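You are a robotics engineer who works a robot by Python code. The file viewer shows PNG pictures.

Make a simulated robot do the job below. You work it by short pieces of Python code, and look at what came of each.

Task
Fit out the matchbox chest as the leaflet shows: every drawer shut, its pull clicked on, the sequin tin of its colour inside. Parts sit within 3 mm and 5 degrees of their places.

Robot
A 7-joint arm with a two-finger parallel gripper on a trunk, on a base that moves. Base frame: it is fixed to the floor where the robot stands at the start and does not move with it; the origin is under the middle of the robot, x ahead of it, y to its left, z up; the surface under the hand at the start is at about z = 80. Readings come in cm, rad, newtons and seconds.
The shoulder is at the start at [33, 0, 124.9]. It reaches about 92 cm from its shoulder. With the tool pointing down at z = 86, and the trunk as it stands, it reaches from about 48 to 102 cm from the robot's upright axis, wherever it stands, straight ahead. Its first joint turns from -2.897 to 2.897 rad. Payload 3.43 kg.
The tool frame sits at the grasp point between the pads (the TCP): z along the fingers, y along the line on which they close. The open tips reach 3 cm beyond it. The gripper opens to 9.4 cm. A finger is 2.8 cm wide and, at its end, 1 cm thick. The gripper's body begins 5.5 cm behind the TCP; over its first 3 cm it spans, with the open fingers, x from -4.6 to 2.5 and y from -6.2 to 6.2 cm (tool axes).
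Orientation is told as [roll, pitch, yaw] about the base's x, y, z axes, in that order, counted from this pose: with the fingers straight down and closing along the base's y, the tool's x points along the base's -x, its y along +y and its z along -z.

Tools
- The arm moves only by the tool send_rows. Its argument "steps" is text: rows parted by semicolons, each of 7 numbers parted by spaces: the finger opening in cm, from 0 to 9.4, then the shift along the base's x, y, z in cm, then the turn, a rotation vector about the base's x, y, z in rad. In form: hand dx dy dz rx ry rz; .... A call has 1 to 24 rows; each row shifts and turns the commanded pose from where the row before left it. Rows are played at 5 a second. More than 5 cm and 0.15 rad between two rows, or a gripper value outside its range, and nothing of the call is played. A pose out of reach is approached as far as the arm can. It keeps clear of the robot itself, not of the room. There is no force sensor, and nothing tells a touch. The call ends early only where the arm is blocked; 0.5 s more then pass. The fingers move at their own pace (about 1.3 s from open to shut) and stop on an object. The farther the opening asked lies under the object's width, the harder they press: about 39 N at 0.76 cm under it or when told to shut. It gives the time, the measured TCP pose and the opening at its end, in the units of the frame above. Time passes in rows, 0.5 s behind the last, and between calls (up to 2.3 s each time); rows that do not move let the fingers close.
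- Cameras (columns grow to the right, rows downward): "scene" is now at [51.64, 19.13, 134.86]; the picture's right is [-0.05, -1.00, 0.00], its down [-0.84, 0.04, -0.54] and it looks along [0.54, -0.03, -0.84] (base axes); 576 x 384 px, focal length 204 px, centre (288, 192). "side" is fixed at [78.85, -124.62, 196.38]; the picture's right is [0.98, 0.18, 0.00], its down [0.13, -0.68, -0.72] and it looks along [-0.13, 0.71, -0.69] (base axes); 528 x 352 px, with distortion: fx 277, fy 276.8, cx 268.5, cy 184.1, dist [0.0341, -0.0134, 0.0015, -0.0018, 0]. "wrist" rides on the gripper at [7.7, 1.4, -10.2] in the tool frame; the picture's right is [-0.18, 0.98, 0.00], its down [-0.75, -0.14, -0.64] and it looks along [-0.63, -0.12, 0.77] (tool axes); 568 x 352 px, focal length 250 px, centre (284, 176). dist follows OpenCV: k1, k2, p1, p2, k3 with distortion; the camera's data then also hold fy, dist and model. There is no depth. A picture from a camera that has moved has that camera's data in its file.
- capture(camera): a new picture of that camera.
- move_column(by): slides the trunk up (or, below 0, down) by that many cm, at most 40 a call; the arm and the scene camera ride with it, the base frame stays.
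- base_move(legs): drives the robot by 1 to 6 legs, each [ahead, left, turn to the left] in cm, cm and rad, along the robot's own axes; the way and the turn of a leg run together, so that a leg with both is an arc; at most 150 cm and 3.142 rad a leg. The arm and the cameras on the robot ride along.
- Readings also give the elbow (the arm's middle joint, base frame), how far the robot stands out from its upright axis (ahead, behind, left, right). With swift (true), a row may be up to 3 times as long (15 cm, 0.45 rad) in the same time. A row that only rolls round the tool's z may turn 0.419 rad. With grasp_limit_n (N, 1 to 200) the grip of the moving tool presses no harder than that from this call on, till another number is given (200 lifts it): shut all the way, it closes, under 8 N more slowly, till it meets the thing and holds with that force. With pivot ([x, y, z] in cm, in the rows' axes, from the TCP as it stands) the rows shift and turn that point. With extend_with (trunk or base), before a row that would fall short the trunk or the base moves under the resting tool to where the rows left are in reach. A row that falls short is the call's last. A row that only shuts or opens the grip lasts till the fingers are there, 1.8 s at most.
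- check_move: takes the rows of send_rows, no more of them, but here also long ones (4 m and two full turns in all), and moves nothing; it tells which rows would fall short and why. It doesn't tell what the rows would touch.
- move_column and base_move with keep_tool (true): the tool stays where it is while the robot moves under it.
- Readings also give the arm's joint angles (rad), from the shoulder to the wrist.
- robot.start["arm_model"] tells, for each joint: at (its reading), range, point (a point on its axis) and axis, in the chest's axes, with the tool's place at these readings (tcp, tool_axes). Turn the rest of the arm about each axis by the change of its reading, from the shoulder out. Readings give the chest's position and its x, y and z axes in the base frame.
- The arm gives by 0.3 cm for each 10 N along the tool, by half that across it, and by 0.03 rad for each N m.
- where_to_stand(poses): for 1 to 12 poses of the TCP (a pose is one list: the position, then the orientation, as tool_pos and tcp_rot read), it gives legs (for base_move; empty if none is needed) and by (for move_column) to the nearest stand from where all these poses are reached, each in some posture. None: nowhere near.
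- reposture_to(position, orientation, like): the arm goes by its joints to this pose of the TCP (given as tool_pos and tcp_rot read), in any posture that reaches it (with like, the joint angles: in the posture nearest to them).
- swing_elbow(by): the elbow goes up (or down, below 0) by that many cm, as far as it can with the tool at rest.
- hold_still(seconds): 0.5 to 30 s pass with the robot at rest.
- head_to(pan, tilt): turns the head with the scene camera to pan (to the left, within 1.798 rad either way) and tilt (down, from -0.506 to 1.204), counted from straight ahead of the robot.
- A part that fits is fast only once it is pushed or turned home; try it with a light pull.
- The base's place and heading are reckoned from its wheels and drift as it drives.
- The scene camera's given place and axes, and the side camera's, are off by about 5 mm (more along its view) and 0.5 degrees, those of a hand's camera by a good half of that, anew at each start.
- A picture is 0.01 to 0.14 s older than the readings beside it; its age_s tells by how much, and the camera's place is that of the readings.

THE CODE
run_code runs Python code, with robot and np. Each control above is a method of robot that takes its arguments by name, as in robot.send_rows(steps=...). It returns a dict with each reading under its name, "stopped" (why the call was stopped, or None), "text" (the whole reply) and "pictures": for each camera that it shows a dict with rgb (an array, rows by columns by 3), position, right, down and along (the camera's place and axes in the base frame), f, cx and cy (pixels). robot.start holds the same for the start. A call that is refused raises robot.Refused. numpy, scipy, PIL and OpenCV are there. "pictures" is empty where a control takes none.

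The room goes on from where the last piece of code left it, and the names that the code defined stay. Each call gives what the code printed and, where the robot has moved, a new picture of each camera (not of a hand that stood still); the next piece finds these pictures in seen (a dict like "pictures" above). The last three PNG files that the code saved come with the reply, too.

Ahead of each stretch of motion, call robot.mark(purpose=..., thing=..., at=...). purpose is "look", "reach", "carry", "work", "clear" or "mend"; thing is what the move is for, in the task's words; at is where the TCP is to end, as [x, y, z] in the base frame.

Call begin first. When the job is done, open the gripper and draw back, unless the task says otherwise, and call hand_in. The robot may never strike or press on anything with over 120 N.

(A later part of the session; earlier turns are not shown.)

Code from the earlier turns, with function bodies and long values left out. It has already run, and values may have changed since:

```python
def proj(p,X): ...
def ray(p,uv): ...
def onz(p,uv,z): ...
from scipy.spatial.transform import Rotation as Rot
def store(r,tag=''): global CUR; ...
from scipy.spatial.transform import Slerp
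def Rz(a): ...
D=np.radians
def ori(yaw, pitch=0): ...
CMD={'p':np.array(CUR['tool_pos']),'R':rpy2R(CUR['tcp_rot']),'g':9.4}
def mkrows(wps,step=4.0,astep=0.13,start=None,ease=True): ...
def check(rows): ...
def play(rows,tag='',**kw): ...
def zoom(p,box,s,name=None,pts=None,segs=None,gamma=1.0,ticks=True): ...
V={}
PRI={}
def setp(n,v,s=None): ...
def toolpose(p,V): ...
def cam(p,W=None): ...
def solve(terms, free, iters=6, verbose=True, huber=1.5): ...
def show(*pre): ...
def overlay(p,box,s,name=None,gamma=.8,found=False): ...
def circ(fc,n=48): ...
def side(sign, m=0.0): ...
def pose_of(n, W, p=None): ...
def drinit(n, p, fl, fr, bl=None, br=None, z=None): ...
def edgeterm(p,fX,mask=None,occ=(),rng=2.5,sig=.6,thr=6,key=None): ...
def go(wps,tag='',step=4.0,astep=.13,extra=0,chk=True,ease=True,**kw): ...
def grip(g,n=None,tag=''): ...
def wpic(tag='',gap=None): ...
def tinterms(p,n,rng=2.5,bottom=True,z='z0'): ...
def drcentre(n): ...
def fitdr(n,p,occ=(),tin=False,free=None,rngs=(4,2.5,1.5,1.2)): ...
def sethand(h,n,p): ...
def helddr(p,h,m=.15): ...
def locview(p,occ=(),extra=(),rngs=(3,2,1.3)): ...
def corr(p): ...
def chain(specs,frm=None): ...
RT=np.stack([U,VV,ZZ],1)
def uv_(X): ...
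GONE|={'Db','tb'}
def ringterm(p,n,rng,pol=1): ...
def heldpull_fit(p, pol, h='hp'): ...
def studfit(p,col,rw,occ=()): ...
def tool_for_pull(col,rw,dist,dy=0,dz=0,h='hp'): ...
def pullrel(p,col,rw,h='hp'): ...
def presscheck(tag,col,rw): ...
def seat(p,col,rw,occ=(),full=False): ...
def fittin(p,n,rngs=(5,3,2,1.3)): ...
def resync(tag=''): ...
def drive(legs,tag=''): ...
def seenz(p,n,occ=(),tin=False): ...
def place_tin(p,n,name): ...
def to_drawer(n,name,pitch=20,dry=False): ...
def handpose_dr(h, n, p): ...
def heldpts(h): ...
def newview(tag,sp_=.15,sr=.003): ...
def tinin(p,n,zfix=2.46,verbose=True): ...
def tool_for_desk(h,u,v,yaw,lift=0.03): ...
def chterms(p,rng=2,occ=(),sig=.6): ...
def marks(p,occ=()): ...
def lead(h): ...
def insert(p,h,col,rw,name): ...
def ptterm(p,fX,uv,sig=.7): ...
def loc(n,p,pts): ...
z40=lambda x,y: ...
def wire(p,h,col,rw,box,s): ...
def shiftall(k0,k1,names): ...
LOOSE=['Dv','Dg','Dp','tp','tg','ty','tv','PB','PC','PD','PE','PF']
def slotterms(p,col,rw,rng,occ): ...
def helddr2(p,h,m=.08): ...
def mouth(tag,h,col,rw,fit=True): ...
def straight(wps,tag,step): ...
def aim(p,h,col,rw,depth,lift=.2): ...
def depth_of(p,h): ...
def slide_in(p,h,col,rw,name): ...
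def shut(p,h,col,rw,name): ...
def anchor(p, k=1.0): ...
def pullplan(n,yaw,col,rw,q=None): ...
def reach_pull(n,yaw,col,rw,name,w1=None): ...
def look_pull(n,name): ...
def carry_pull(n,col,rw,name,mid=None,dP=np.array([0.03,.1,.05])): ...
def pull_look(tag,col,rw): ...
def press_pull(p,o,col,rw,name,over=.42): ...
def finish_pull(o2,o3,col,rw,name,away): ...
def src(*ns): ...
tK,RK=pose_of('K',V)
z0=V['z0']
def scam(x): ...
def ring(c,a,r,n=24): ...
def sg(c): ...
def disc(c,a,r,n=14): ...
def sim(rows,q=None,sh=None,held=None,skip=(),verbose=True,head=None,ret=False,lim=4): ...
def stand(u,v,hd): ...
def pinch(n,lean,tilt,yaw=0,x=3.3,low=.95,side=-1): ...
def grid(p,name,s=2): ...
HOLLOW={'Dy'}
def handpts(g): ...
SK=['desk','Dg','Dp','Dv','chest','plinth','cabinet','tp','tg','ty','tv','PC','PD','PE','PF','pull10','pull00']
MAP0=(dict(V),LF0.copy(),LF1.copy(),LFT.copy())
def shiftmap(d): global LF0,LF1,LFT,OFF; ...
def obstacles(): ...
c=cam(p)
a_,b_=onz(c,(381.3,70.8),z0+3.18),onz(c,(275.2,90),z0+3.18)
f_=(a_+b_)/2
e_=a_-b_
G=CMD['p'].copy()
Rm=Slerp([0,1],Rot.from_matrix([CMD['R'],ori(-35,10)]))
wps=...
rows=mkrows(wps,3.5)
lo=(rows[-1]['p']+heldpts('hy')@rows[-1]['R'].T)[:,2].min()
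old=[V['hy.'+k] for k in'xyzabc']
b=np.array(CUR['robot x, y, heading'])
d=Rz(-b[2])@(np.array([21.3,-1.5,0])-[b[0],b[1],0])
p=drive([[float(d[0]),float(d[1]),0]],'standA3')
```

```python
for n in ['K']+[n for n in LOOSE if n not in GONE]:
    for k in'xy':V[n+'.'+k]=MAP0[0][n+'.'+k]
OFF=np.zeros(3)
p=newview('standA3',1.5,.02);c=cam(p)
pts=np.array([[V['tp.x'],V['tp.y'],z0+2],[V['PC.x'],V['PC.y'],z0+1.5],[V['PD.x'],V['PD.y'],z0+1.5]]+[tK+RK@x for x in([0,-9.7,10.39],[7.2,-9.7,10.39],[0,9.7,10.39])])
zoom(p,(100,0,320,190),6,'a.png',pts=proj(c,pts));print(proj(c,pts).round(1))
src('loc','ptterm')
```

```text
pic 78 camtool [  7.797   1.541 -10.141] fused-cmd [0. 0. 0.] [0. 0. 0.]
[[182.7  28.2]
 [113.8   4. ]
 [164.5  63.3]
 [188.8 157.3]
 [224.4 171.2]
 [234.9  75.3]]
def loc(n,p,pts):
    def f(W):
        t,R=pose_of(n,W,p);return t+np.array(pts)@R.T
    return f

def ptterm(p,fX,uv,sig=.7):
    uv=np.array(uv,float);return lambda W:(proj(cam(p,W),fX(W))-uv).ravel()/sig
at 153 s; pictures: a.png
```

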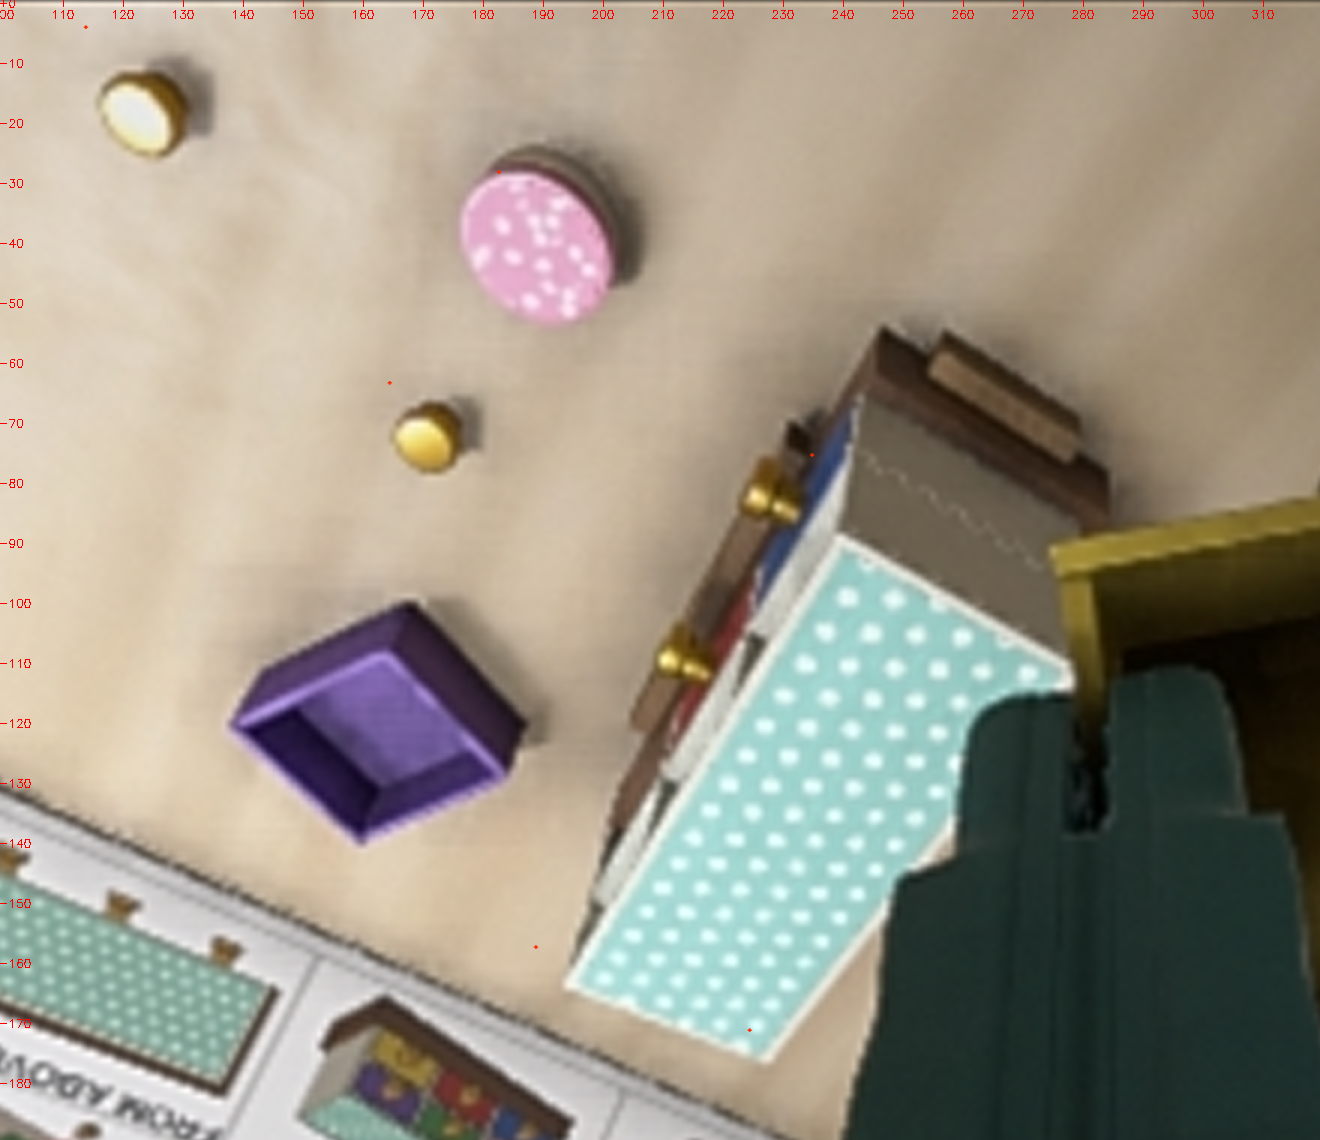

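```python
uv=[(189,40.8),(122.6,18.7),(170.5,72.8),(193.8,164),(227.3,176.5),(239.6,88.3)]
i='v%d.'%p['id'];PRI[i+'z']=(0,.15);PRI[i+'rx']=(0,.003);PRI[i+'ry']=(0,.003)
solve([ptterm(p,lambda W:pts,uv)],[i]);show(i)
T=locview(p,helddr(p,'hy',.2),marks(p)+[lambda r:tinterms(p,'tp',r)[0]],rngs=(2.5,1.5,1.3));overlay(p,(100,0,320,190),6,'a.png')
k0=np.array([V['K.x'],V['K.y']]);zz=V['z0'];anchor(p);V['z0']=zz;OFF=np.r_[np.array([V['K.x'],V['K.y']])-k0,0];print(OFF)
Rk=pose_of('K',V)[1];Kx=Rk[:,0];tK,RK=pose_of('K',V)
```

```text
n 12 rms 0.6 med 0.51
v78.x=-1.644(0.149)  v78.rx=-0.001(0.003)  v78.y=1.091(0.130)  v78.ry=-0.001(0.003)  v78.z=0.009(0.118)  v78.rz=0.003(0.005)
loc n 435 rms 0.59
v78.x=-1.777(0.064)  v78.rx=-0.003(0.002)  v78.y=1.139(0.051)  v78.ry=-0.004(0.002)  v78.z=-0.107(0.074)  v78.rz=0.006(0.001)
K.x=98.532(0.011)  K.y=-7.995(0.011)  K.a=0.160(0.002)
z0=81.012(0.048)
[ 1.654 -1.165  0.   ]
at 153 s; pictures: a.png
```

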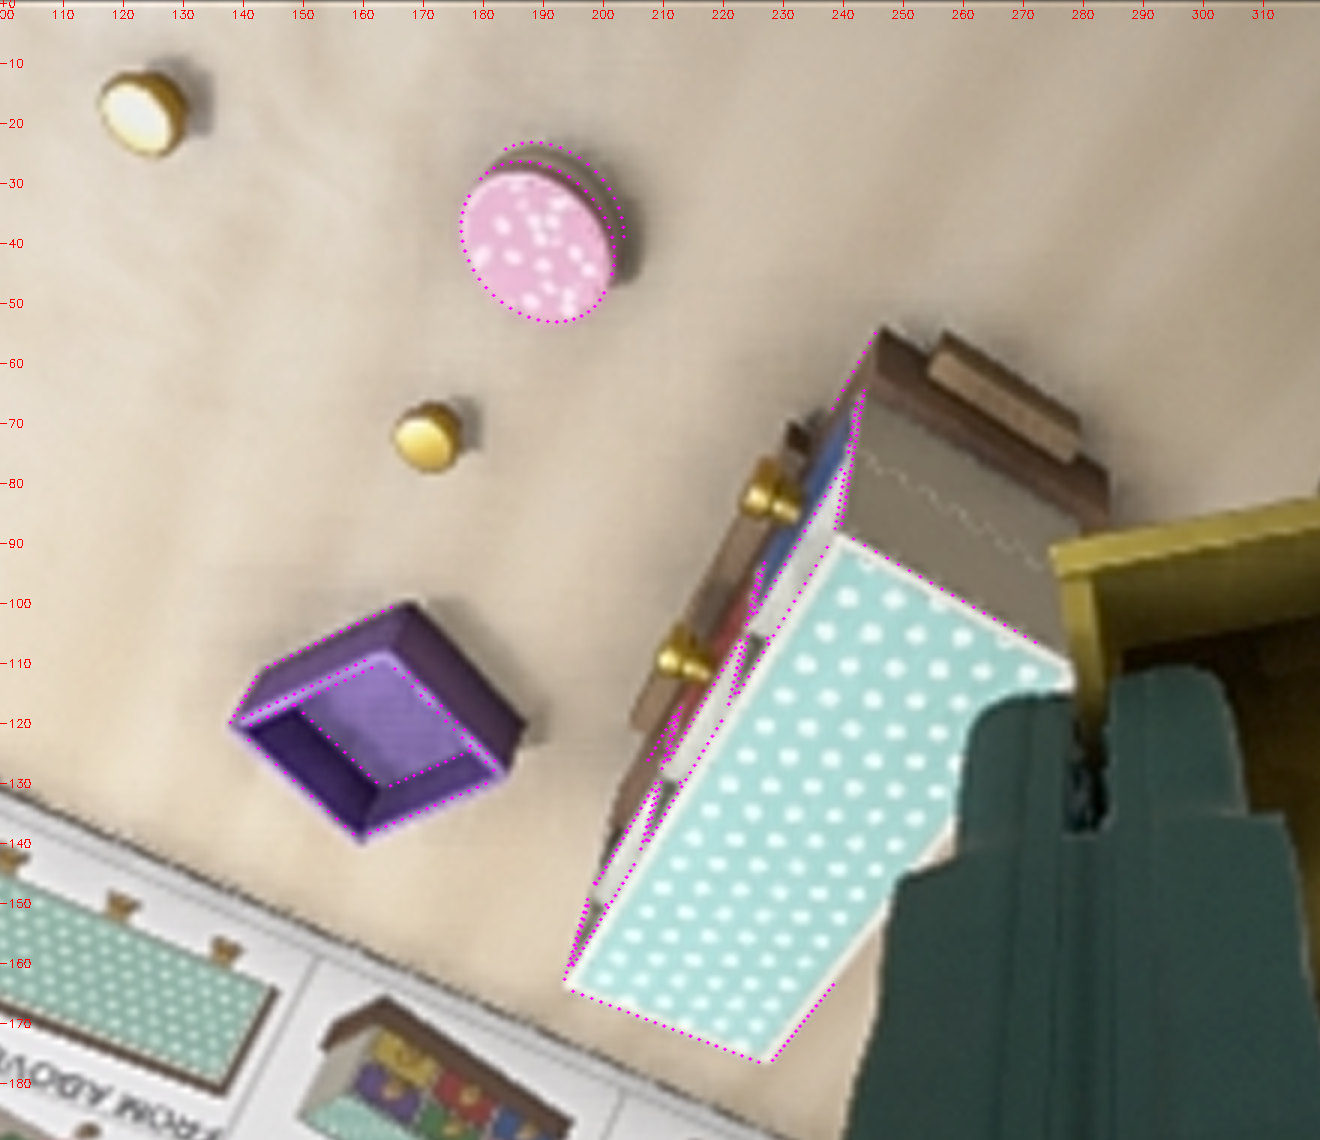

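```python
HOLLOW.clear()
def tingrasp(xy,yaw,pitch,z=None,fw=.3,low=.55):
    R=ori(yaw,pitch);a=D(pitch);tip=np.array([xy[0],xy[1],(V['z0'] if z is None else z)+low+1.4*abs(np.sin(a))])+Rz(D(yaw))@[fw*np.sign(pitch),0,0]
    return tip-3*R[:,2],R
def desk(h,u,v,yaw,lift=.03):
    P,R=tool_for_desk(h,u,v,yaw,lift);return P+OFF,R
for k,v in zip('xyzabc',[.53,2.74,5.96,0,-.70,-.005]):V['hy.'+k]=v
for (u,v,az) in[(73.3,-28.5,5),(72.5,-27.5,-20),(73,-29,25)]:
    print('=====',u,v,az)
    S,RS=desk('hy',u,v,az);Rm=Slerp([0,1],Rot.from_matrix([CMD['R'],RS]))
    wps=[((CMD['p']+S)/2+[-2,0,2],Rm(.5).as_matrix(),0),(S+[0,0,5],RS,0),(S+[0,0,1.5],RS,0)]
    r1=mkrows(wps,4);r1+=chain([((0,0,-1.5),0)],r1[-1]);q=sim(r1,held=heldpts('hy'));print(check(r1))
    for yaw,pt in[(10,22)]:
        Gt,Rt=tingrasp((V['ty.x'],V['ty.y']),yaw,pt);Rm=Slerp([0,1],Rot.from_matrix([RS,Rt]))
        wps=[(S+[.8,0,4],None,2),(RT@[88,-10,96],Rm(.55).as_matrix(),5),(Gt+[-5,-1,8],Rt,5),(Gt+[0,0,3],Rt,5),(Gt,Rt,5)]
        r2=mkrows(wps,4,start=dict(r1[-1],g=2));q2=sim(r2,q,skip=['ty'],lim=5)
    cdr=RT@[u,v,0]+OFF+Rz(D(az))@[3.37,0,0]
    for s in(90,-90):
        Pt,Rp=tingrasp(cdr,az+s,pt,V['z0']+.42);Rm=Slerp([0,1],Rot.from_matrix([Rt,Rp]))
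        wps=[(Gt+[-.5,0,4],None,0),(RT@[100,-3,95],Rm(.2).as_matrix(),0),(RT@[84,-15,95],Rm(.7).as_matrix(),0),(Pt+[0,0,4],Rp,0),(Pt,Rp,0)]
        r3=mkrows(wps,4,start=r2[-1]);print(s,end=' ');q3=sim([dict(r,gap=3.7) for r in r3],q2,skip=['ty'],lim=4)
```

```text
===== 73.3 -28.5 5
ik err 0.0001 q end [-0.67  0.92  1.7   1.61 -1.54 -1.81 -1.15] min margin [1.55 0.8  0.86 0.49 1.24 0.03 1.75] elbow [ 81.  11. 102.]
   housing/chest -0.0@13, held/desk 0.0@13, fore/chest 0.9@13, fingers/desk 1.0@13, body/Dv 2.3@13, fingers/Dv 3.4@13, held/Dv 3.8@12 | rows 14
every row is in reach
ik err 0.0001 q end [-0.8   1.15  1.39  0.92 -1.   -1.09 -0.33] min margin [1.52 0.92 0.9  0.51 1.26 0.13 1.75] elbow [ 82.  18. 110.]
   fingers/desk 0.5@20, housing/chest 2.2@0, fingers/upstand 2.8@20, fingers/chest 3.0@13, fingers/wall 3.2@19, fore/chest 3.2@0, body/wall 3.4@19, fingers/Dv 4.1@0, body/Dv 4.6@0 | rows 21
90 ik err 0.2629 q end [-0.72  0.91  1.76  1.97 -0.86 -1.94 -2.82] min margin [1.41 0.83 0.78 0.21 1.72 0.05 0.18] elbow [ 80.  12. 101.]
   fingers/desk 1.0@19, fingers/wall 3.3@0, fingers/upstand 3.5@0, body/wall 3.6@0 | rows 20
-90 ik err 0.0001 q end [-1.19  1.03  1.98  2.22 -1.05 -1.25  0.37] min margin [1.2  0.96 0.59 0.19 1.58 0.65 2.63] elbow [ 70.  23. 104.]
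   fingers/desk 1.0@19, fingers/wall 3.4@0, body/wall 3.6@0, fingers/upstand 3.6@0 | rows 20
===== 72.5 -27.5 -20
ik err 0.0001 q end [-0.5   1.    1.77  1.63 -1.53 -1.88 -0.93] min margin [1.55 0.8  0.8  0.44 1.25 0.02 1.97] elbow [ 85.   7. 104.]
   held/desk 0.0@13, fingers/desk 1.0@13, housing/chest 1.9@13, body/Dv 2.5@13, fore/chest 2.5@13 | rows 14
every row is in reach
ik err 0.0001 q end [-0.8   1.15  1.4   0.92 -1.01 -1.08 -0.33] min margin [1.56 0.87 0.83 0.49 1.27 0.08 1.95] elbow [ 82.  18. 110.]
   fingers/desk 0.5@20, fingers/upstand 2.8@20, fingers/chest 3.1@11, fingers/wall 3.2@19, body/wall 3.4@19, housing/chest 3.8@0, fore/chest 4.4@0, body/Dv 4.7@0 | rows 21
90 ik err 0.0002 q end [-0.44  1.13  1.91  2.11 -0.96 -1.91 -2.96] min margin [1.39 0.85 0.66 0.14 1.78 0.03 0.03] elbow [ 87.   7. 108.]
   fingers/desk 1.0@19, fingers/wall 3.3@0, fingers/upstand 3.5@0, body/wall 3.5@0 | rows 20
-90 ik err 0.0001 q end [-1.09  1.06  1.96  2.13 -1.22 -1.28  0.81] min margin [1.21 0.94 0.6  0.27 1.46 0.66 2.19] elbow [ 73.  22. 105.]
   fingers/desk 1.0@22, fingers/wall 3.3@0, fingers/upstand 3.5@0, body/wall 3.6@0 | rows 23
===== 73 -29 25
ik err 0.0001 q end [-0.87  0.83  1.69  1.69 -1.51 -1.74 -1.37] min margin [1.55 0.81 0.88 0.5  1.27 0.02 1.54] elbow [76. 14. 99.]
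   housing/chest -0.4@13, held/desk 0.0@13, fore/chest 0.6@13, fingers/desk 1.0@13, body/Dv 2.2@13, body/PD 3.5@13, fingers/Dv 3.6@13 | rows 14
every row is in reach
ik err 0.0001 q end [-0.79  1.14  1.38  0.92 -1.   -1.09 -0.32] min margin [1.49 0.94 0.92 0.51 1.3  0.15 1.56] elbow [ 82.  18. 110.]
   fingers/desk 0.5@19, housing/chest 1.9@0, fingers/upstand 2.8@19, fore/chest 2.9@0, fingers/chest 2.9@12, fingers/wall 3.2@18, body/wall 3.4@18, fingers/Dv 3.9@0, body/chest 4.3@0, body/Dv 4.6@0 | rows 20
90 ik err 0.4202 q end [-1.    0.68  1.73  1.98 -0.68 -1.96 -2.81] min margin [1.43 0.84 0.81 0.27 1.72 0.03 0.2 ] elbow [71. 13. 95.]
   fingers/desk 1.0@21, fingers/wall 3.3@0, fingers/upstand 3.5@0, body/wall 3.5@0 | rows 22
-90 ik err 0.0001 q end [-1.26  1.    2.02  2.32 -0.86 -1.29 -0.03] min margin [1.21 0.96 0.55 0.11 1.68 0.58 2.63] elbow [ 68.  24. 103.]
   fingers/desk 1.0@18, fingers/wall 3.3@0, fingers/upstand 3.5@0, body/wall 3.6@0 | rows 19
at 153 s; pictures: scene, wrist, side
```

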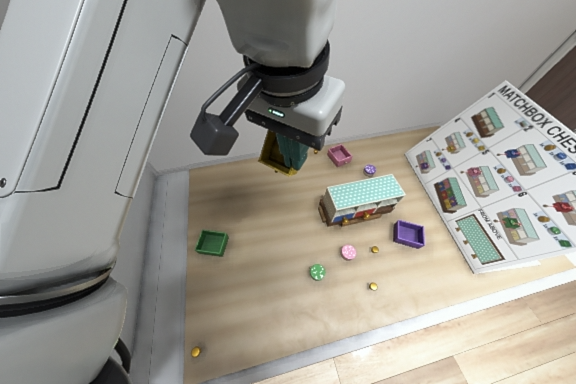

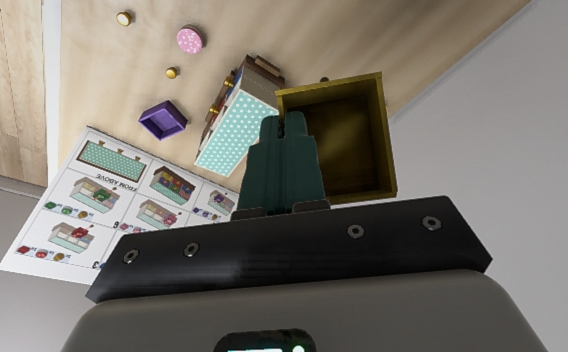

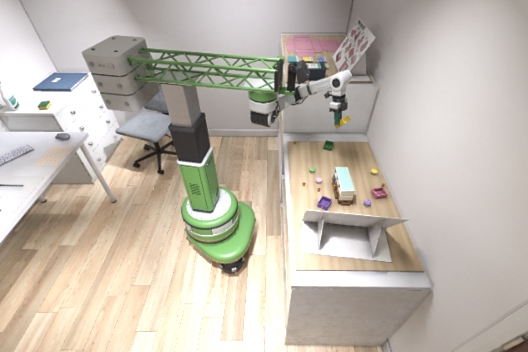

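```python
u,v,az=88,1,8
S,RS=desk('hy',u,v,az);Rm=Slerp([0,1],Rot.from_matrix([CMD['R'],RS]))
wps=[((CMD['p']+S)/2+[0,0,0],Rm(.45).as_matrix(),0),(S+[0,0,5],RS,0),(S+[0,0,1.5],RS,0)]
r1=mkrows(wps,4);q=sim(r1+chain([((0,0,-1.5),0)],r1[-1]),held=heldpts('hy'),lim=6);print(check(r1))
Gt,Rt=tingrasp((V['ty.x'],V['ty.y']),10,22);Rm=Slerp([0,1],Rot.from_matrix([RS,Rt]))
w2=[(S+[.8,0,2.5],None,2),(S+[8,0,6.5],Rm(.3).as_matrix(),5),(Gt+[-3,-.5,5],Rt,5),(Gt,Rt,5)]
r2=mkrows(w2,4,start=dict(r1[-1],g=2));q2=sim(r2,q,skip=['ty'],lim=5)
cdr=RT@[u,v,0]+OFF+Rz(D(az))@[3.37,0,0]
Pt,Rp=tingrasp(cdr,az-90,22,V['z0']+.42);Rm=Slerp([0,1],Rot.from_matrix([Rt,Rp]))
r3=mkrows([(Gt+[-1,0,3.5],None,0),(Pt+[4,0,4.5],Rm(.9).as_matrix(),0),(Pt+[0,0,3.5],Rp,0),(Pt,Rp,0)],4,start=r2[-1]);q3=sim([dict(r,gap=3.7) for r in r3],q2,skip=['ty'],lim=6)
```

```text
ik err 0.0000 q end [-1.06  1.2   1.77  1.19 -1.52 -1.92 -0.36] min margin [1.54 0.82 0.8  0.69 1.29 0.03 2.59] elbow [ 76.  24. 110.]
   held/desk 0.0@11, fingers/desk 1.0@11, held/tg 3.4@10, fingers/tg 4.5@11, body/desk 5.4@11, body/chest 6.0@11 | rows 12
every row is in reach
ik err 0.0001 q end [-0.8   1.2   1.51  0.91 -1.11 -1.03 -0.36] min margin [1.81 0.85 0.84 0.88 1.32 0.06 2.52] elbow [ 83.  18. 112.]
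   fingers/desk 0.5@11, fingers/upstand 2.8@11, fingers/wall 3.2@11, body/wall 3.4@11 | rows 12
ik err 0.0000 q end [-1.6   1.16  1.79  1.62 -1.53 -1.32  1.41] min margin [1.26 0.92 0.78 0.9  1.3  0.66 1.59] elbow [ 58.  30. 109.]
   fingers/desk 1.0@15, fingers/wall 3.7@0, fingers/upstand 3.9@0, body/wall 3.9@0, fingers/tg 5.2@15 | rows 16
at 153 s; pictures: scene, wrist, side
```

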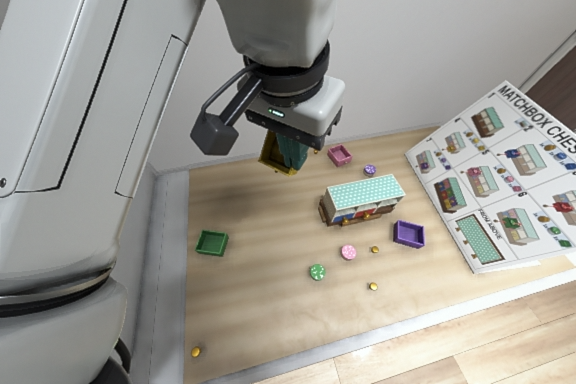

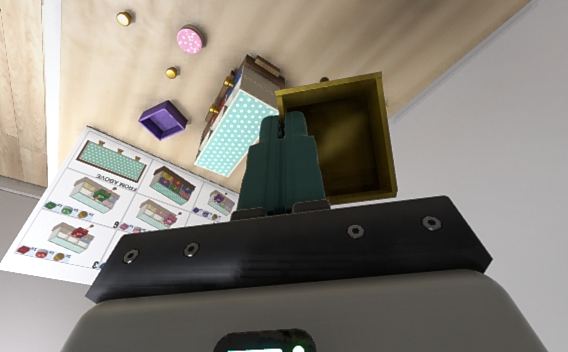

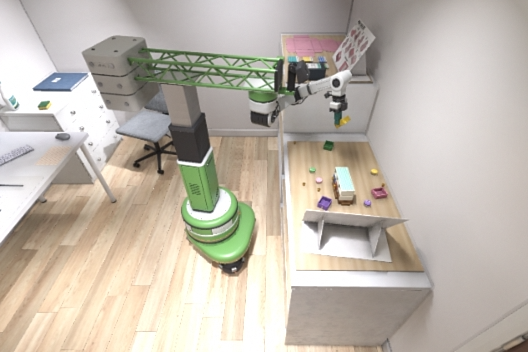

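```python
u,v,az=88,1,15
S,RS=desk('hy',u,v,az);Rm=Slerp([0,1],Rot.from_matrix([CMD['R'],RS]))
wps=[((CMD['p']+S)/2+[0,0,0],Rm(.4).as_matrix(),0),(S+[0,0,4],Rm(.95).as_matrix(),0),(S+[0,0,.8],RS,0)]
sim(mkrows(wps,4),held=heldpts('hy'),lim=5)
robot.mark(purpose='carry',thing='yellow drawer',at=list(S))
go(wps,'ydr5')
p=wpic('ydr5');fitdr('hy',p,rngs=(3,2,1.5,1.2));t,R=pose_of('hy',V,p);print((t+np.array([[0,-2.9,0],[0,2.9,0],[6.7,-2.9,0],[6.7,2.9,0]])@R.T)[:,2]-V['z0'])
```

```text
ik err 0.0000 q end [-1.09  1.16  1.68  1.17 -1.5  -1.96 -0.43] min margin [1.54 0.82 0.88 0.69 1.35 0.03 2.56] elbow [ 75.  24. 109.]
   held/desk 0.8@10, fingers/desk 1.8@10, held/tg 3.5@10 | rows 11
t 156.5 pos [93.14, 13.41, 86.15] rot [0.01, 0.697, 0.267] gap 0.21 stopped None 
 q [-1.075, 1.309, 1.918, 1.187, -1.733, -1.794, -0.433] elbow [75.83, 25.11, 114.01] base [23.09, -3.27, -0.018] chest [55.85, -4.19, 124.62]
 err [0.145 0.074 0.211] [ 0.003 -0.002 -0.001] rows 11
pic 79 camtool [  7.775   1.477 -10.118] fused-cmd [0.02  0.121 0.13 ] [ 0.005 -0.001 -0.002]
hy n 101 rms 0.25
hy.x=0.518(0.016)  hy.y=2.726(0.014)  hy.z=5.936(0.020)  hy.a=0.000(0.003)  hy.b=-0.701(0.005)  hy.c=-0.005(0.005)
[0.961 0.983 0.988 1.01 ]
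at 156 s; pictures: scene, wrist, side
```

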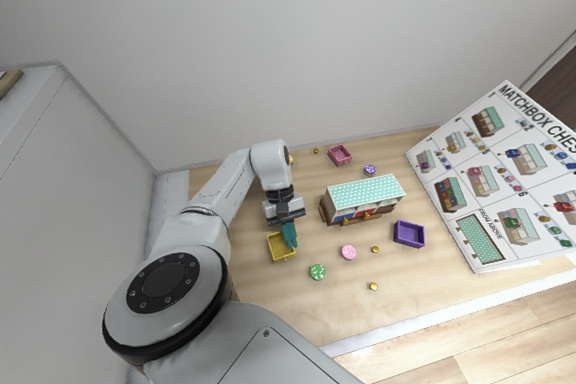

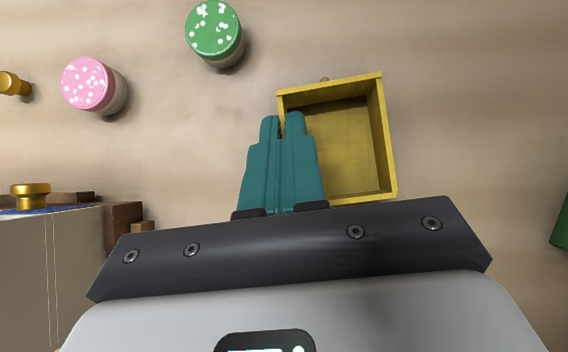

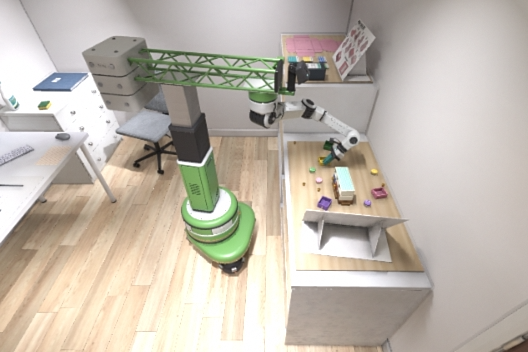

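```python
play(chain([((0,0,-.6),0),((0,0,-.35),0)]),'ydr6')
p=wpic('ydr6');t,R=pose_of('hy',V,p);V['Dy.x'],V['Dy.y']=t[:2];V['Dy.a']=np.arctan2(R[1,0],R[0,0]);print(t);GONE.discard('Dy')
robot.mark(purpose='clear',thing='yellow drawer',at=list(CMD['p']+[.8,0,3]))
grip(1.8)
p=wpic('ydr7');fitdr('Dy',p)
S=CMD['p'].copy();RS=CMD['R'].copy()
Gt,Rt=tingrasp((V['ty.x'],V['ty.y']),10,22);Rm=Slerp([0,1],Rot.from_matrix([RS,Rt]))
w2=[(S+[.5,0,2.8],None,1.8),(S+[8,0,6.5],Rm(.3).as_matrix(),5),(Gt+[-2.5,-.4,4.2],Rt,5)]
sim(mkrows(w2,4),lim=5)
robot.mark(purpose='reach',thing='yellow sequin tin',at=list(Gt))
go(w2,'ytin0')
p=wpic('ytin0');sim([dict(CMD)],lim=8);zoom(p,(180,60,400,220),5,'a.png',pts=proj(cam(p),np.array([[V['ty.x'],V['ty.y'],z0+2]])))
```

```text
t 157.3 pos [93.18, 13.24, 85.1] rot [0.01, 0.697, 0.267] gap 0.21 stopped None 
 q [-1.066, 1.293, 1.923, 1.162, -1.721, -1.784, -0.421] elbow [76.21, 24.82, 113.36] base [23.09, -3.27, -0.018] chest [55.85, -4.18, 124.63]
 err [ 0.185 -0.096  0.111] [ 0.003 -0.002 -0.001] rows 2
pic 80 camtool [  7.589   1.527 -10.078] fused-cmd [0.072 0.065 0.041] [ 0.005 -0.002 -0.002]
[88.29  14.993 80.837]
t 158.2 pos [92.97, 13.14, 85.08] rot [0.01, 0.697, 0.267] gap 1.83 stopped None 
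 q [-1.068, 1.293, 1.923, 1.166, -1.721, -1.784, -0.421] elbow [76.17, 25.02, 112.96] base [23.09, -3.27, -0.018] chest [55.85, -4.19, 124.62]
 err [-0.025 -0.196  0.091] [ 0.003 -0.002 -0.001] rows 1
pic 81 camtool [  7.587   1.721 -10.156] fused-cmd [-0.034  0.056  0.046] [ 0.005 -0.001 -0.002]
Dy n 106 rms 0.33
Dy.x=88.215(0.006)  Dy.y=14.982(0.008)  Dy.a=0.258(0.002)
ik err 0.0000 q end [-0.89  1.37  1.72  1.13 -1.26 -1.01 -0.52] min margin [1.79 0.74 0.66 1.1  1.12 0.19 2.48] elbow [ 82.  22. 117.]
   fingers/Dy -0.0@0, fingers/desk 3.2@0, fingers/ty 3.3@10 | rows 11
t 161.3 pos [119.21, 11.79, 89.09] rot [-0.006, -0.382, 0.173] gap 4.97 stopped None 
 q [-0.897, 1.356, 1.702, 1.119, -1.251, -1.018, -0.504] elbow [81.67, 21.2, 116.43] base [23.09, -3.27, -0.018] chest [55.74, -4.33, 124.97]
 err [0.148 0.038 0.129] [-0.006  0.001 -0.004] rows 11
pic 82 camtool [  7.664   1.379 -10.211] fused-cmd [0.041 0.116 0.092] [-0.005  0.002 -0.002]
ik err 0.0001 q end [-0.89  1.36  1.7   1.12 -1.24 -1.02 -0.51] min margin [1.98 0.81 0.86 1.08 1.62 0.99 2.49] elbow [ 81.  21. 117.]
   fingers/ty 3.3@0, fingers/desk 4.8@0, fingers/wall 5.7@0, body/wall 5.9@0, fingers/upstand 6.4@0, housing/wall 7.4@0, cam/chest 7.7@0 | rows 1
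at 161 s; pictures: scene, wrist, side, a.png
```

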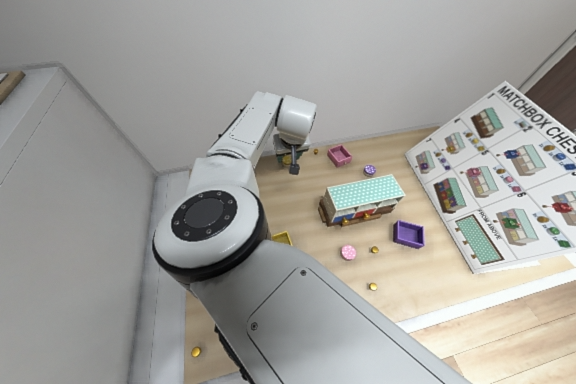

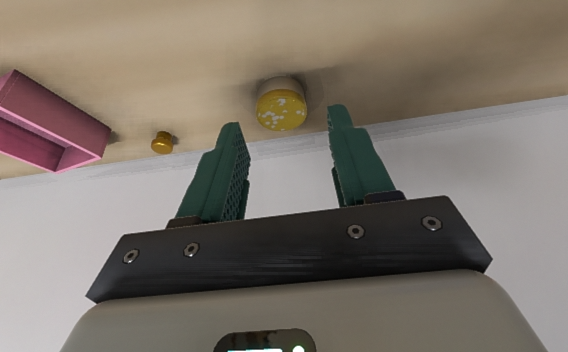

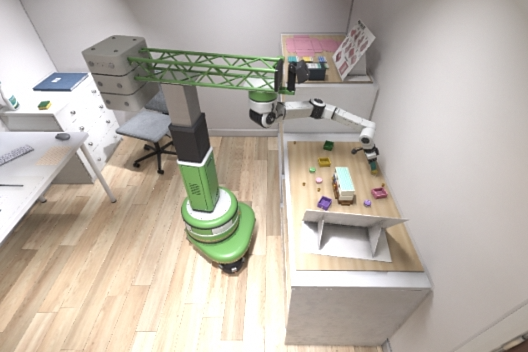

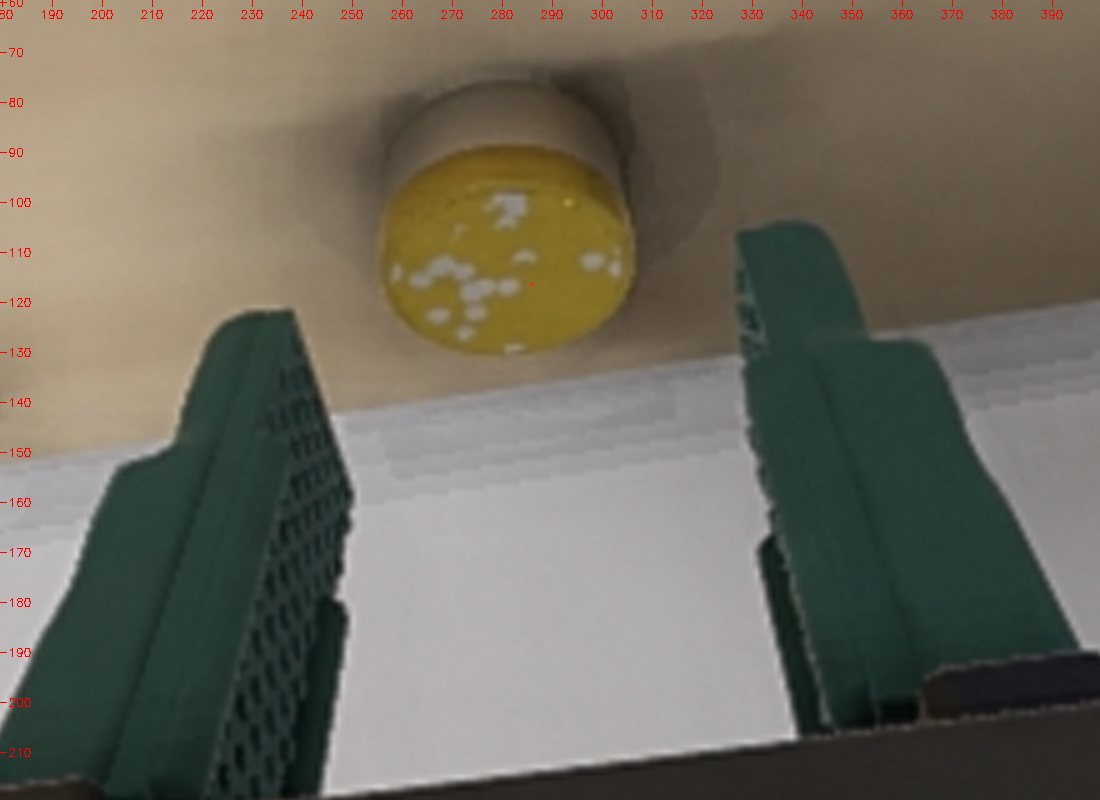

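```python
X=onz(cam(p),(281.3,113),z0+1.97);V['ty.x'],V['ty.y']=X[:2];fittin(p,'ty')
X=onz(cam(p),(161.5,145.5),z0+1.54);print('PF',X,V['PF.x'],V['PF.y']);V['PF.x'],V['PF.y']=X[:2]
for px in[(200,150.5),(330,130.5),(500,106)]:print('board back',uv_(onz(cam(p),px,z0)-OFF).round(1))
PY0=p
dP,dR=corr(p);Gt,Rt=tingrasp((V['ty.x'],V['ty.y']),10,22);Gt=Gt+dP*[1,1,0]
wps=[(Gt+[-.4,0,1.6],Rt,5),(Gt,Rt,5)];sim(mkrows(wps,2),skip=['ty'],lim=5)
go(wps,'ytin1',step=2)
p=wpic('ytin1');fittin(p,'ty');overlay(p,(220,80,350,190),8,'a.png')
t,R=toolpose(p,V);print('tin top in tool',R.T@(np.array([V['ty.x'],V['ty.y'],z0+1.97])-t))
```

```text
ty 62 0.5 [122.02  11.95] -> 122.19 11.94
PF [125.81    1.545  82.445] 126.20769700377244 1.0727430339830093
board back [126.3 -17.   80.9]
board back [126.4  -3.9  80.9]
board back [126.6  10.9  80.9]
ik err 0.0000 q end [-0.79  1.28  1.69  0.92 -1.25 -0.94 -0.41] min margin [2.   0.82 0.87 0.88 1.61 1.   2.52] elbow [ 83.  18. 114.]
   fingers/desk 0.5@3, fingers/upstand 3.1@3, fingers/wall 3.5@3, body/wall 3.7@3 | rows 4
t 162.6 pos [121.33, 11.68, 84.86] rot [-0.006, -0.382, 0.173] gap 4.97 stopped None 
 q [-0.805, 1.3, 1.712, 0.925, -1.285, -0.942, -0.412] elbow [83.65, 18.58, 114.07] base [23.09, -3.27, -0.018] chest [55.84, -4.19, 124.65]
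 err [-0.007 -0.     0.099] [-0.006  0.001 -0.004] rows 4
pic 83 camtool [ 7.685  1.502 -9.994] fused-cmd [-0.021  0.166  0.039] [-0.005  0.003 -0.002]
ty 60 0.54 [122.19  11.94] -> 122.19 11.97
tin top in tool [-0.103 -0.022  2.115]
at 163 s; pictures: scene, wrist, side, a.png
```

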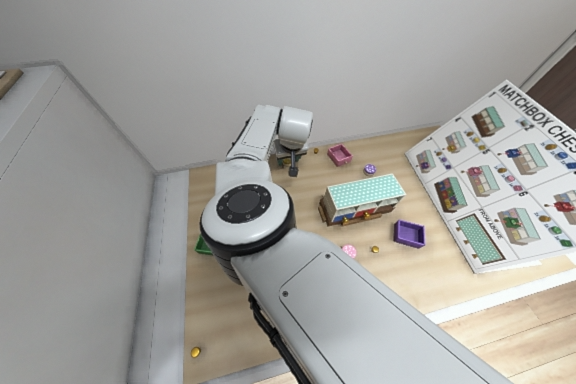

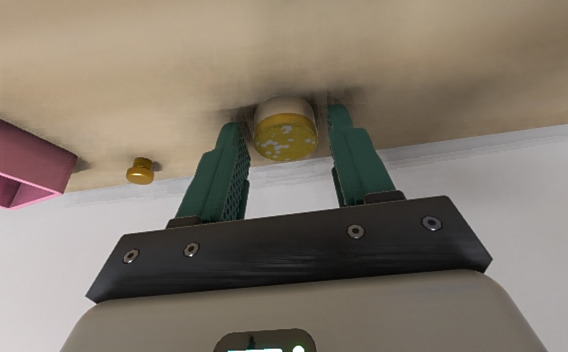

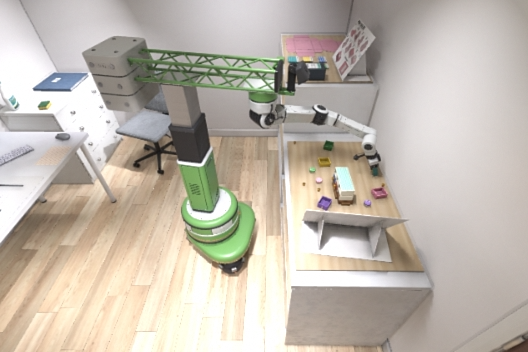

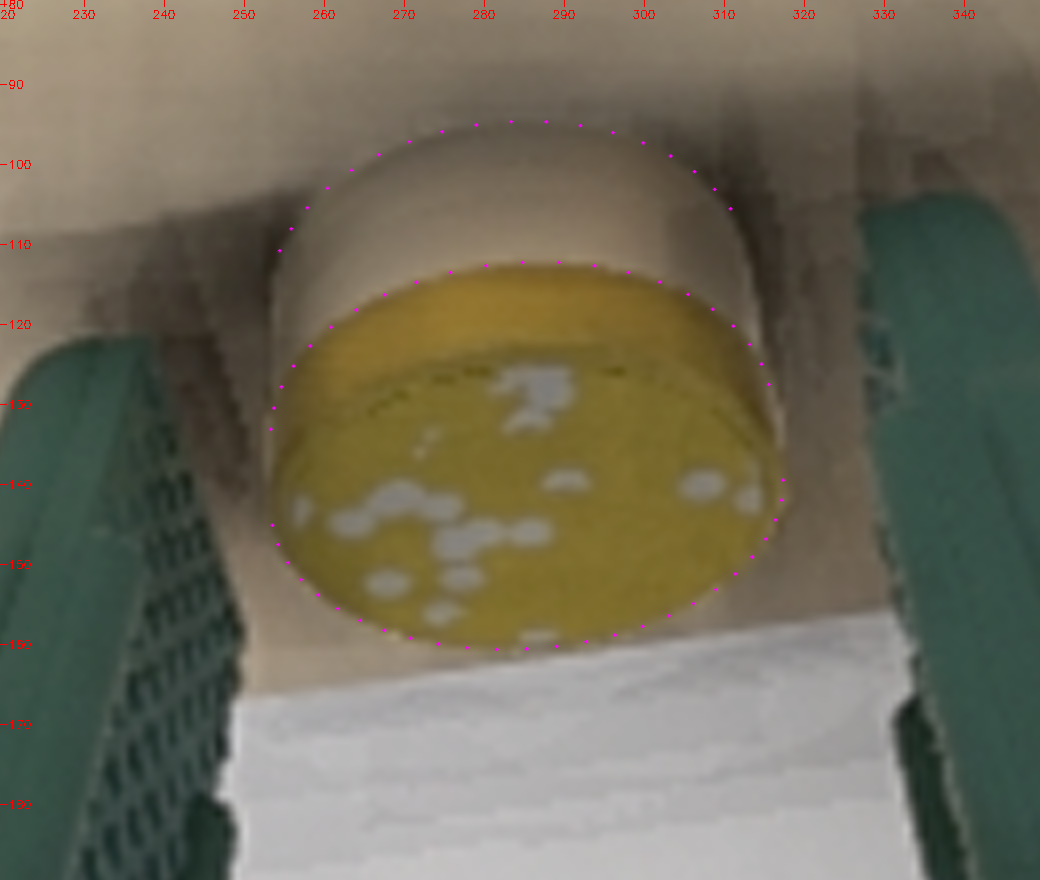

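```python
TINP=[22]
def Rrel():return ori(0,TINP[0]).T@ori(0,0)
def heldtin(p):
    t,R=toolpose(p,V);return [(t+R@[V['htin.'+k] for k in'xyz'],R@Rrel(),[([-2.05,-2.0,-.1],[2.05,2.0,2.1])])]
def tintaken(p,n):
    t,R=toolpose(p,V);x=R.T@(np.array([V[n+'.x'],V[n+'.y'],V['z0']+V['tin.H']])-t);x[1]=0
    for k,v in zip('xyz',x):setp('htin.'+k,v,.07)
    GONE.add(n);return x
def heldtinfit(p):
    def fc(dz):
        def g(W):
            t,R=toolpose(p,W);Rr=R@Rrel();return t+R@[W['htin.x'],W['htin.y'],W['htin.z']]+Rr[:,2]*dz(W),W['tin.R'],Rr
        return circ(g)
    for rng in(4,2,1.2):
        T=[edgeterm(p,fc(lambda W:0),side(-1,0),rng=rng,key='ht'),edgeterm(p,fc(lambda W:W['tin.hl']),side(1,0),rng=rng,key='hl'),edgeterm(p,fc(lambda W:W['tin.H']),side(1,.15),rng=rng,key='hb')]
        solve(T,['htin.'],iters=3,verbose=False)
    show('htin.')
def tinpose(c,yaw,dz=0):
    R=ori(yaw,TINP[0]);return c+[0,0,.44+V['tin.H']+dz]-R@[V['htin.'+k] for k in'xyz'],R
def place_tin(p,n,name,s):
    c=seenz(p,n,heldtin(p));dP,dR=corr(p);tgt,R=tinpose(c,np.degrees(V[n+'.a'])+s);tgt=tgt+dP;print('centre',c,'target',tgt,'shift',tgt-CMD['p'])
    go([(tgt+[0,0,2.4],dR@R,0),(tgt,dR@R,0)],name+'tinset',step=1.6)
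    q=wpic(name+'tinset');fitdr(n,q,heldtin(q));heldtinfit(q);t,Rt=toolpose(q,V);td,Rd=pose_of(n,V)
    o=Rd.T@(t+Rt@[V['htin.'+k] for k in'xyz']-drcentre(n));print('tin in drawer',o);return q,o
print(tintaken(p,'ty'))
grip(0,12);p=wpic('ytin2');heldtinfit(p);assert abs(p['gap']-3.65)<.15
Gt=CMD['p'].copy();Pt,Rp=tinpose(drcentre('Dy'),np.degrees(V['Dy.a'])-90);Rm=Slerp([0,1],Rot.from_matrix([CMD['R'],Rp]))
wps=[(Gt+[-1,0,3.2],None,0),(Pt+[5,0,4.8],Rm(.85).as_matrix(),0),(Pt+[0,0,3.7],Rp,0)]
sim([dict(r,gap=3.7) for r in mkrows(wps,4)],lim=5)
robot.mark(purpose='carry',thing='yellow sequin tin',at=list(Pt))
go(wps,'ytin3')
p=wpic('ytin3');fitdr('Dy',p,heldtin(p));heldtinfit(p);overlay(p,(190,50,390,200),6,'a.png')
```

```text
[-0.104  0.     2.113]
t 164.7 pos [121.44, 11.69, 84.94] rot [0.001, -0.391, 0.171] gap 3.68 stopped None 
 q [-0.808, 1.302, 1.716, 0.939, -1.267, -0.937, -0.429] elbow [83.19, 18.6, 114.08] base [23.09, -3.27, -0.018] chest [55.84, -4.19, 124.65]
 err [0.103 0.01  0.179] [ 0.002 -0.007 -0.003] rows 1
pic 84 camtool [  7.773   1.402 -10.147] fused-cmd [0.003 0.135 0.104] [ 0.003 -0.006 -0.002]
htin.x=-0.048(0.018)  htin.y=-0.000(0.011)  htin.z=2.100(0.035)
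ik err 0.0000 q end [-1.61  1.33  1.86  1.7  -1.66 -1.19  1.27] min margin [1.25 0.81 0.7  0.86 1.2  0.82 1.73] elbow [ 58.  32. 115.]
   fingers/Dy 1.5@13, fingers/desk 3.1@0, fingers/wall 4.1@0, fingers/upstand 4.2@0, body/wall 4.3@0 | rows 14
t 168.1 pos [91.27, 16.64, 89.06] rot [0.0, -0.383, -1.315] gap 3.68 stopped None 
 q [-1.628, 1.311, 1.848, 1.7, -1.646, -1.203, 1.271] elbow [57.78, 31.53, 114.54] base [23.09, -3.27, -0.018] chest [55.8, -4.24, 124.86]
 err [ 0.006 -0.007  0.114] [ 0.001  0.    -0.002] rows 14
pic 85 camtool [  7.755   1.554 -10.089] fused-cmd [0.006 0.071 0.055] [-0.    -0.001 -0.001]
Dy n 76 rms 0.35
Dy.x=88.292(0.008)  Dy.y=15.055(0.012)  Dy.a=0.258(0.003)
htin.x=-0.039(0.017)  htin.y=0.004(0.010)  htin.z=2.104(0.033)
at 168 s; pictures: scene, wrist, side, a.png
```

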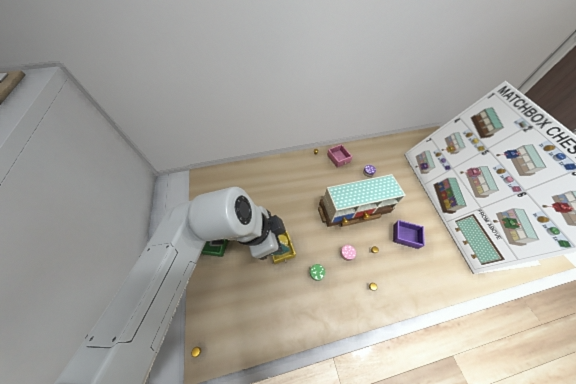

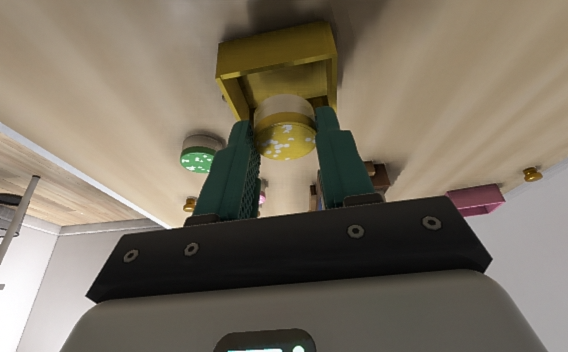

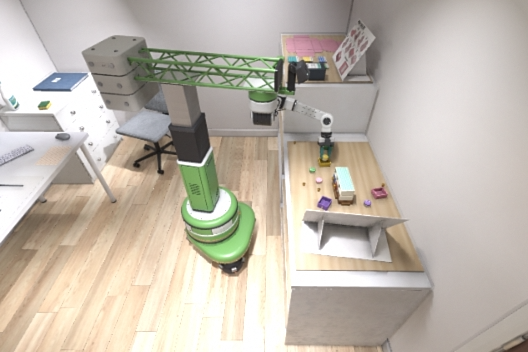

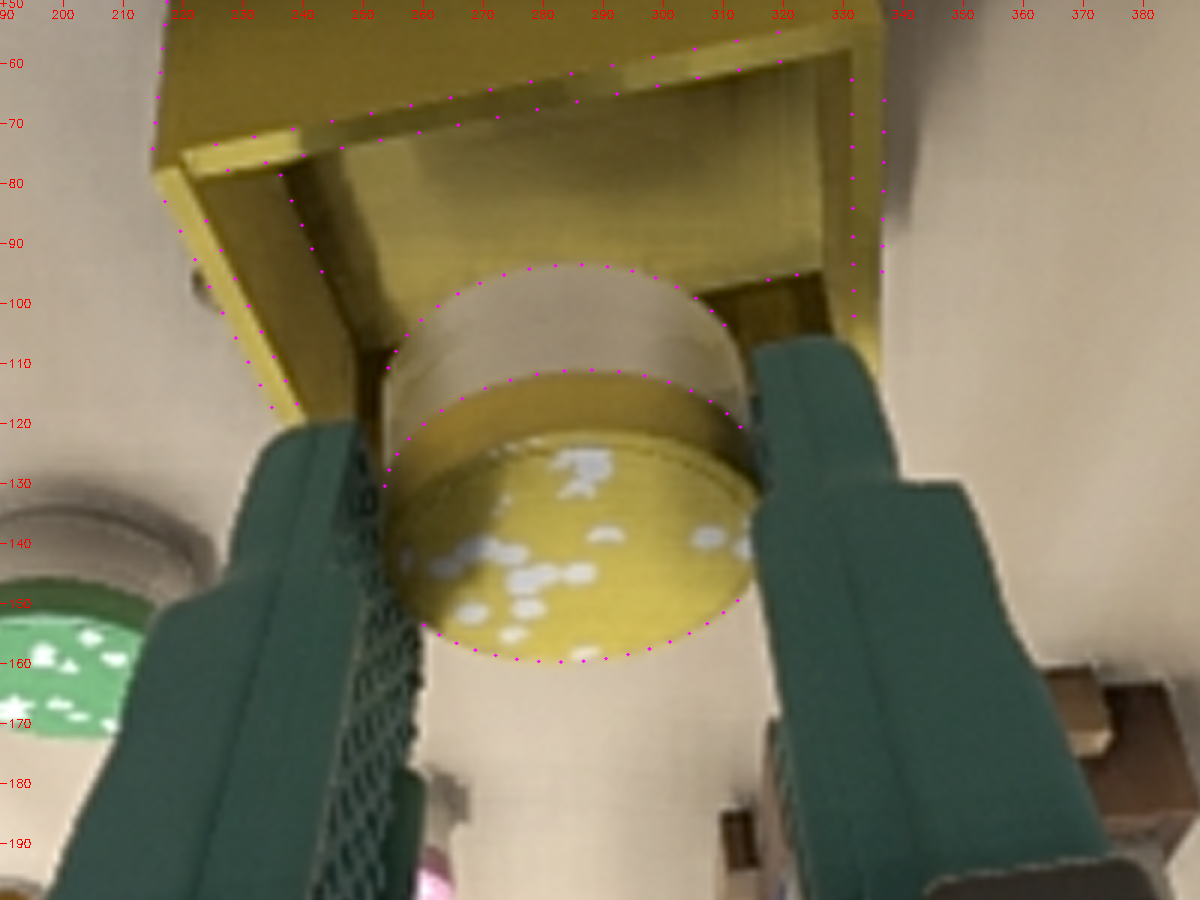

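```python
HOLLOW.add('Dy');c=seenz(p,'Dy',heldtin(p));print(c,drcentre('Dy'));tgt,R=tinpose(drcentre('Dy'),np.degrees(V['Dy.a'])-90)
for g in(3.7,4.0):sim([dict(p=tgt,R=R,g=g)],lim=2)
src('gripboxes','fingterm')
cc=cam(p);t,Rt=toolpose(p,V)
for px in[(339.5,130),(349.8,130.3),(316,107),(328,105.5)]:
    d=ray(cc,px);o=Rt.T@(cc['position']-t);d=Rt.T@d
    print(px,[(x,(o+d*(x-o[0])/d[0]).round(2)) for x in(1.4,1.6)])
```

```text
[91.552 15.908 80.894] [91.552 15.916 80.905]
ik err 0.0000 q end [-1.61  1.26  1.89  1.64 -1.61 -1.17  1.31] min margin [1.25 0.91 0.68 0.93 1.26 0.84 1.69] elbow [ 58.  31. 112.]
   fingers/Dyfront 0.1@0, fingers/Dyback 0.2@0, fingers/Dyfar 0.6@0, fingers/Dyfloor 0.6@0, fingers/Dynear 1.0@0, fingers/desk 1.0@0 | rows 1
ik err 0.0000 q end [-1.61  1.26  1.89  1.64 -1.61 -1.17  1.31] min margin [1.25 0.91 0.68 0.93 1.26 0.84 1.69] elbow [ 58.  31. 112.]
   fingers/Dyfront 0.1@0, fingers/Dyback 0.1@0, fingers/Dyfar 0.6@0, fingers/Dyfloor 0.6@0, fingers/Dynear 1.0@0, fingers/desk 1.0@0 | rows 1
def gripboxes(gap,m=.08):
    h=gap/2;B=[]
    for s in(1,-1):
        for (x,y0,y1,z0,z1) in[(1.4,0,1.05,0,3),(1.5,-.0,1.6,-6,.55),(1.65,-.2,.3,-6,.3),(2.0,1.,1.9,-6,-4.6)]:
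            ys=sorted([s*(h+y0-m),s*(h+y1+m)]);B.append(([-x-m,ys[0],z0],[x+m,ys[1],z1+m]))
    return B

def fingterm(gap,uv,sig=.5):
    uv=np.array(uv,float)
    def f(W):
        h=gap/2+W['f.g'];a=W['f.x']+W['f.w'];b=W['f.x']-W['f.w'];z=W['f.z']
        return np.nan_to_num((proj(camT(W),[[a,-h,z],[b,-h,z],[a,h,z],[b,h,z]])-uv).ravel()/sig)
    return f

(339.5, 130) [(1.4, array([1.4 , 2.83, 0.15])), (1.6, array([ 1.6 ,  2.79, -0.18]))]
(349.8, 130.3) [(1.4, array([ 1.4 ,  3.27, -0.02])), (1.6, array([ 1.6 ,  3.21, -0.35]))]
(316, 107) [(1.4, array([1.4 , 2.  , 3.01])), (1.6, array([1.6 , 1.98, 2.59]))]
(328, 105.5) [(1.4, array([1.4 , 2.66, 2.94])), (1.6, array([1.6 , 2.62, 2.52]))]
at 168 s; pictures: none, as the robot has not moved
```

```python
HOLLOW.clear()
p,o=place_tin(p,'Dy','yellow',-90);overlay(p,(190,70,390,220),6,'a.png')
```

```text
centre [91.552 15.908 80.894] target [91.331 16.633 85.187] shift [ 0.067 -0.014 -3.76 ]
t 169.3 pos [91.36, 16.72, 85.22] rot [-0.001, -0.384, -1.313] gap 3.68 stopped None 
 q [-1.618, 1.262, 1.894, 1.641, -1.613, -1.161, 1.309] elbow [58.44, 30.95, 112.54] base [23.09, -3.27, -0.018] chest [55.84, -4.22, 124.72]
 err [0.029 0.087 0.033] [-0.     0.    -0.002] rows 4
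pic 86 camtool [  7.639   1.453 -10.045] fused-cmd [0.009 0.095 0.006] [ 0.    -0.001 -0.   ]
Dy n 66 rms 0.83
Dy.x=88.279(0.014)  Dy.y=15.121(0.014)  Dy.a=0.257(0.004)
htin.x=-0.080(0.028)  htin.y=-0.002(0.015)  htin.z=2.104(0.042)
tin in drawer [-0.002 -0.085  2.367]
at 169 s; pictures: scene, wrist, side, a.png
```

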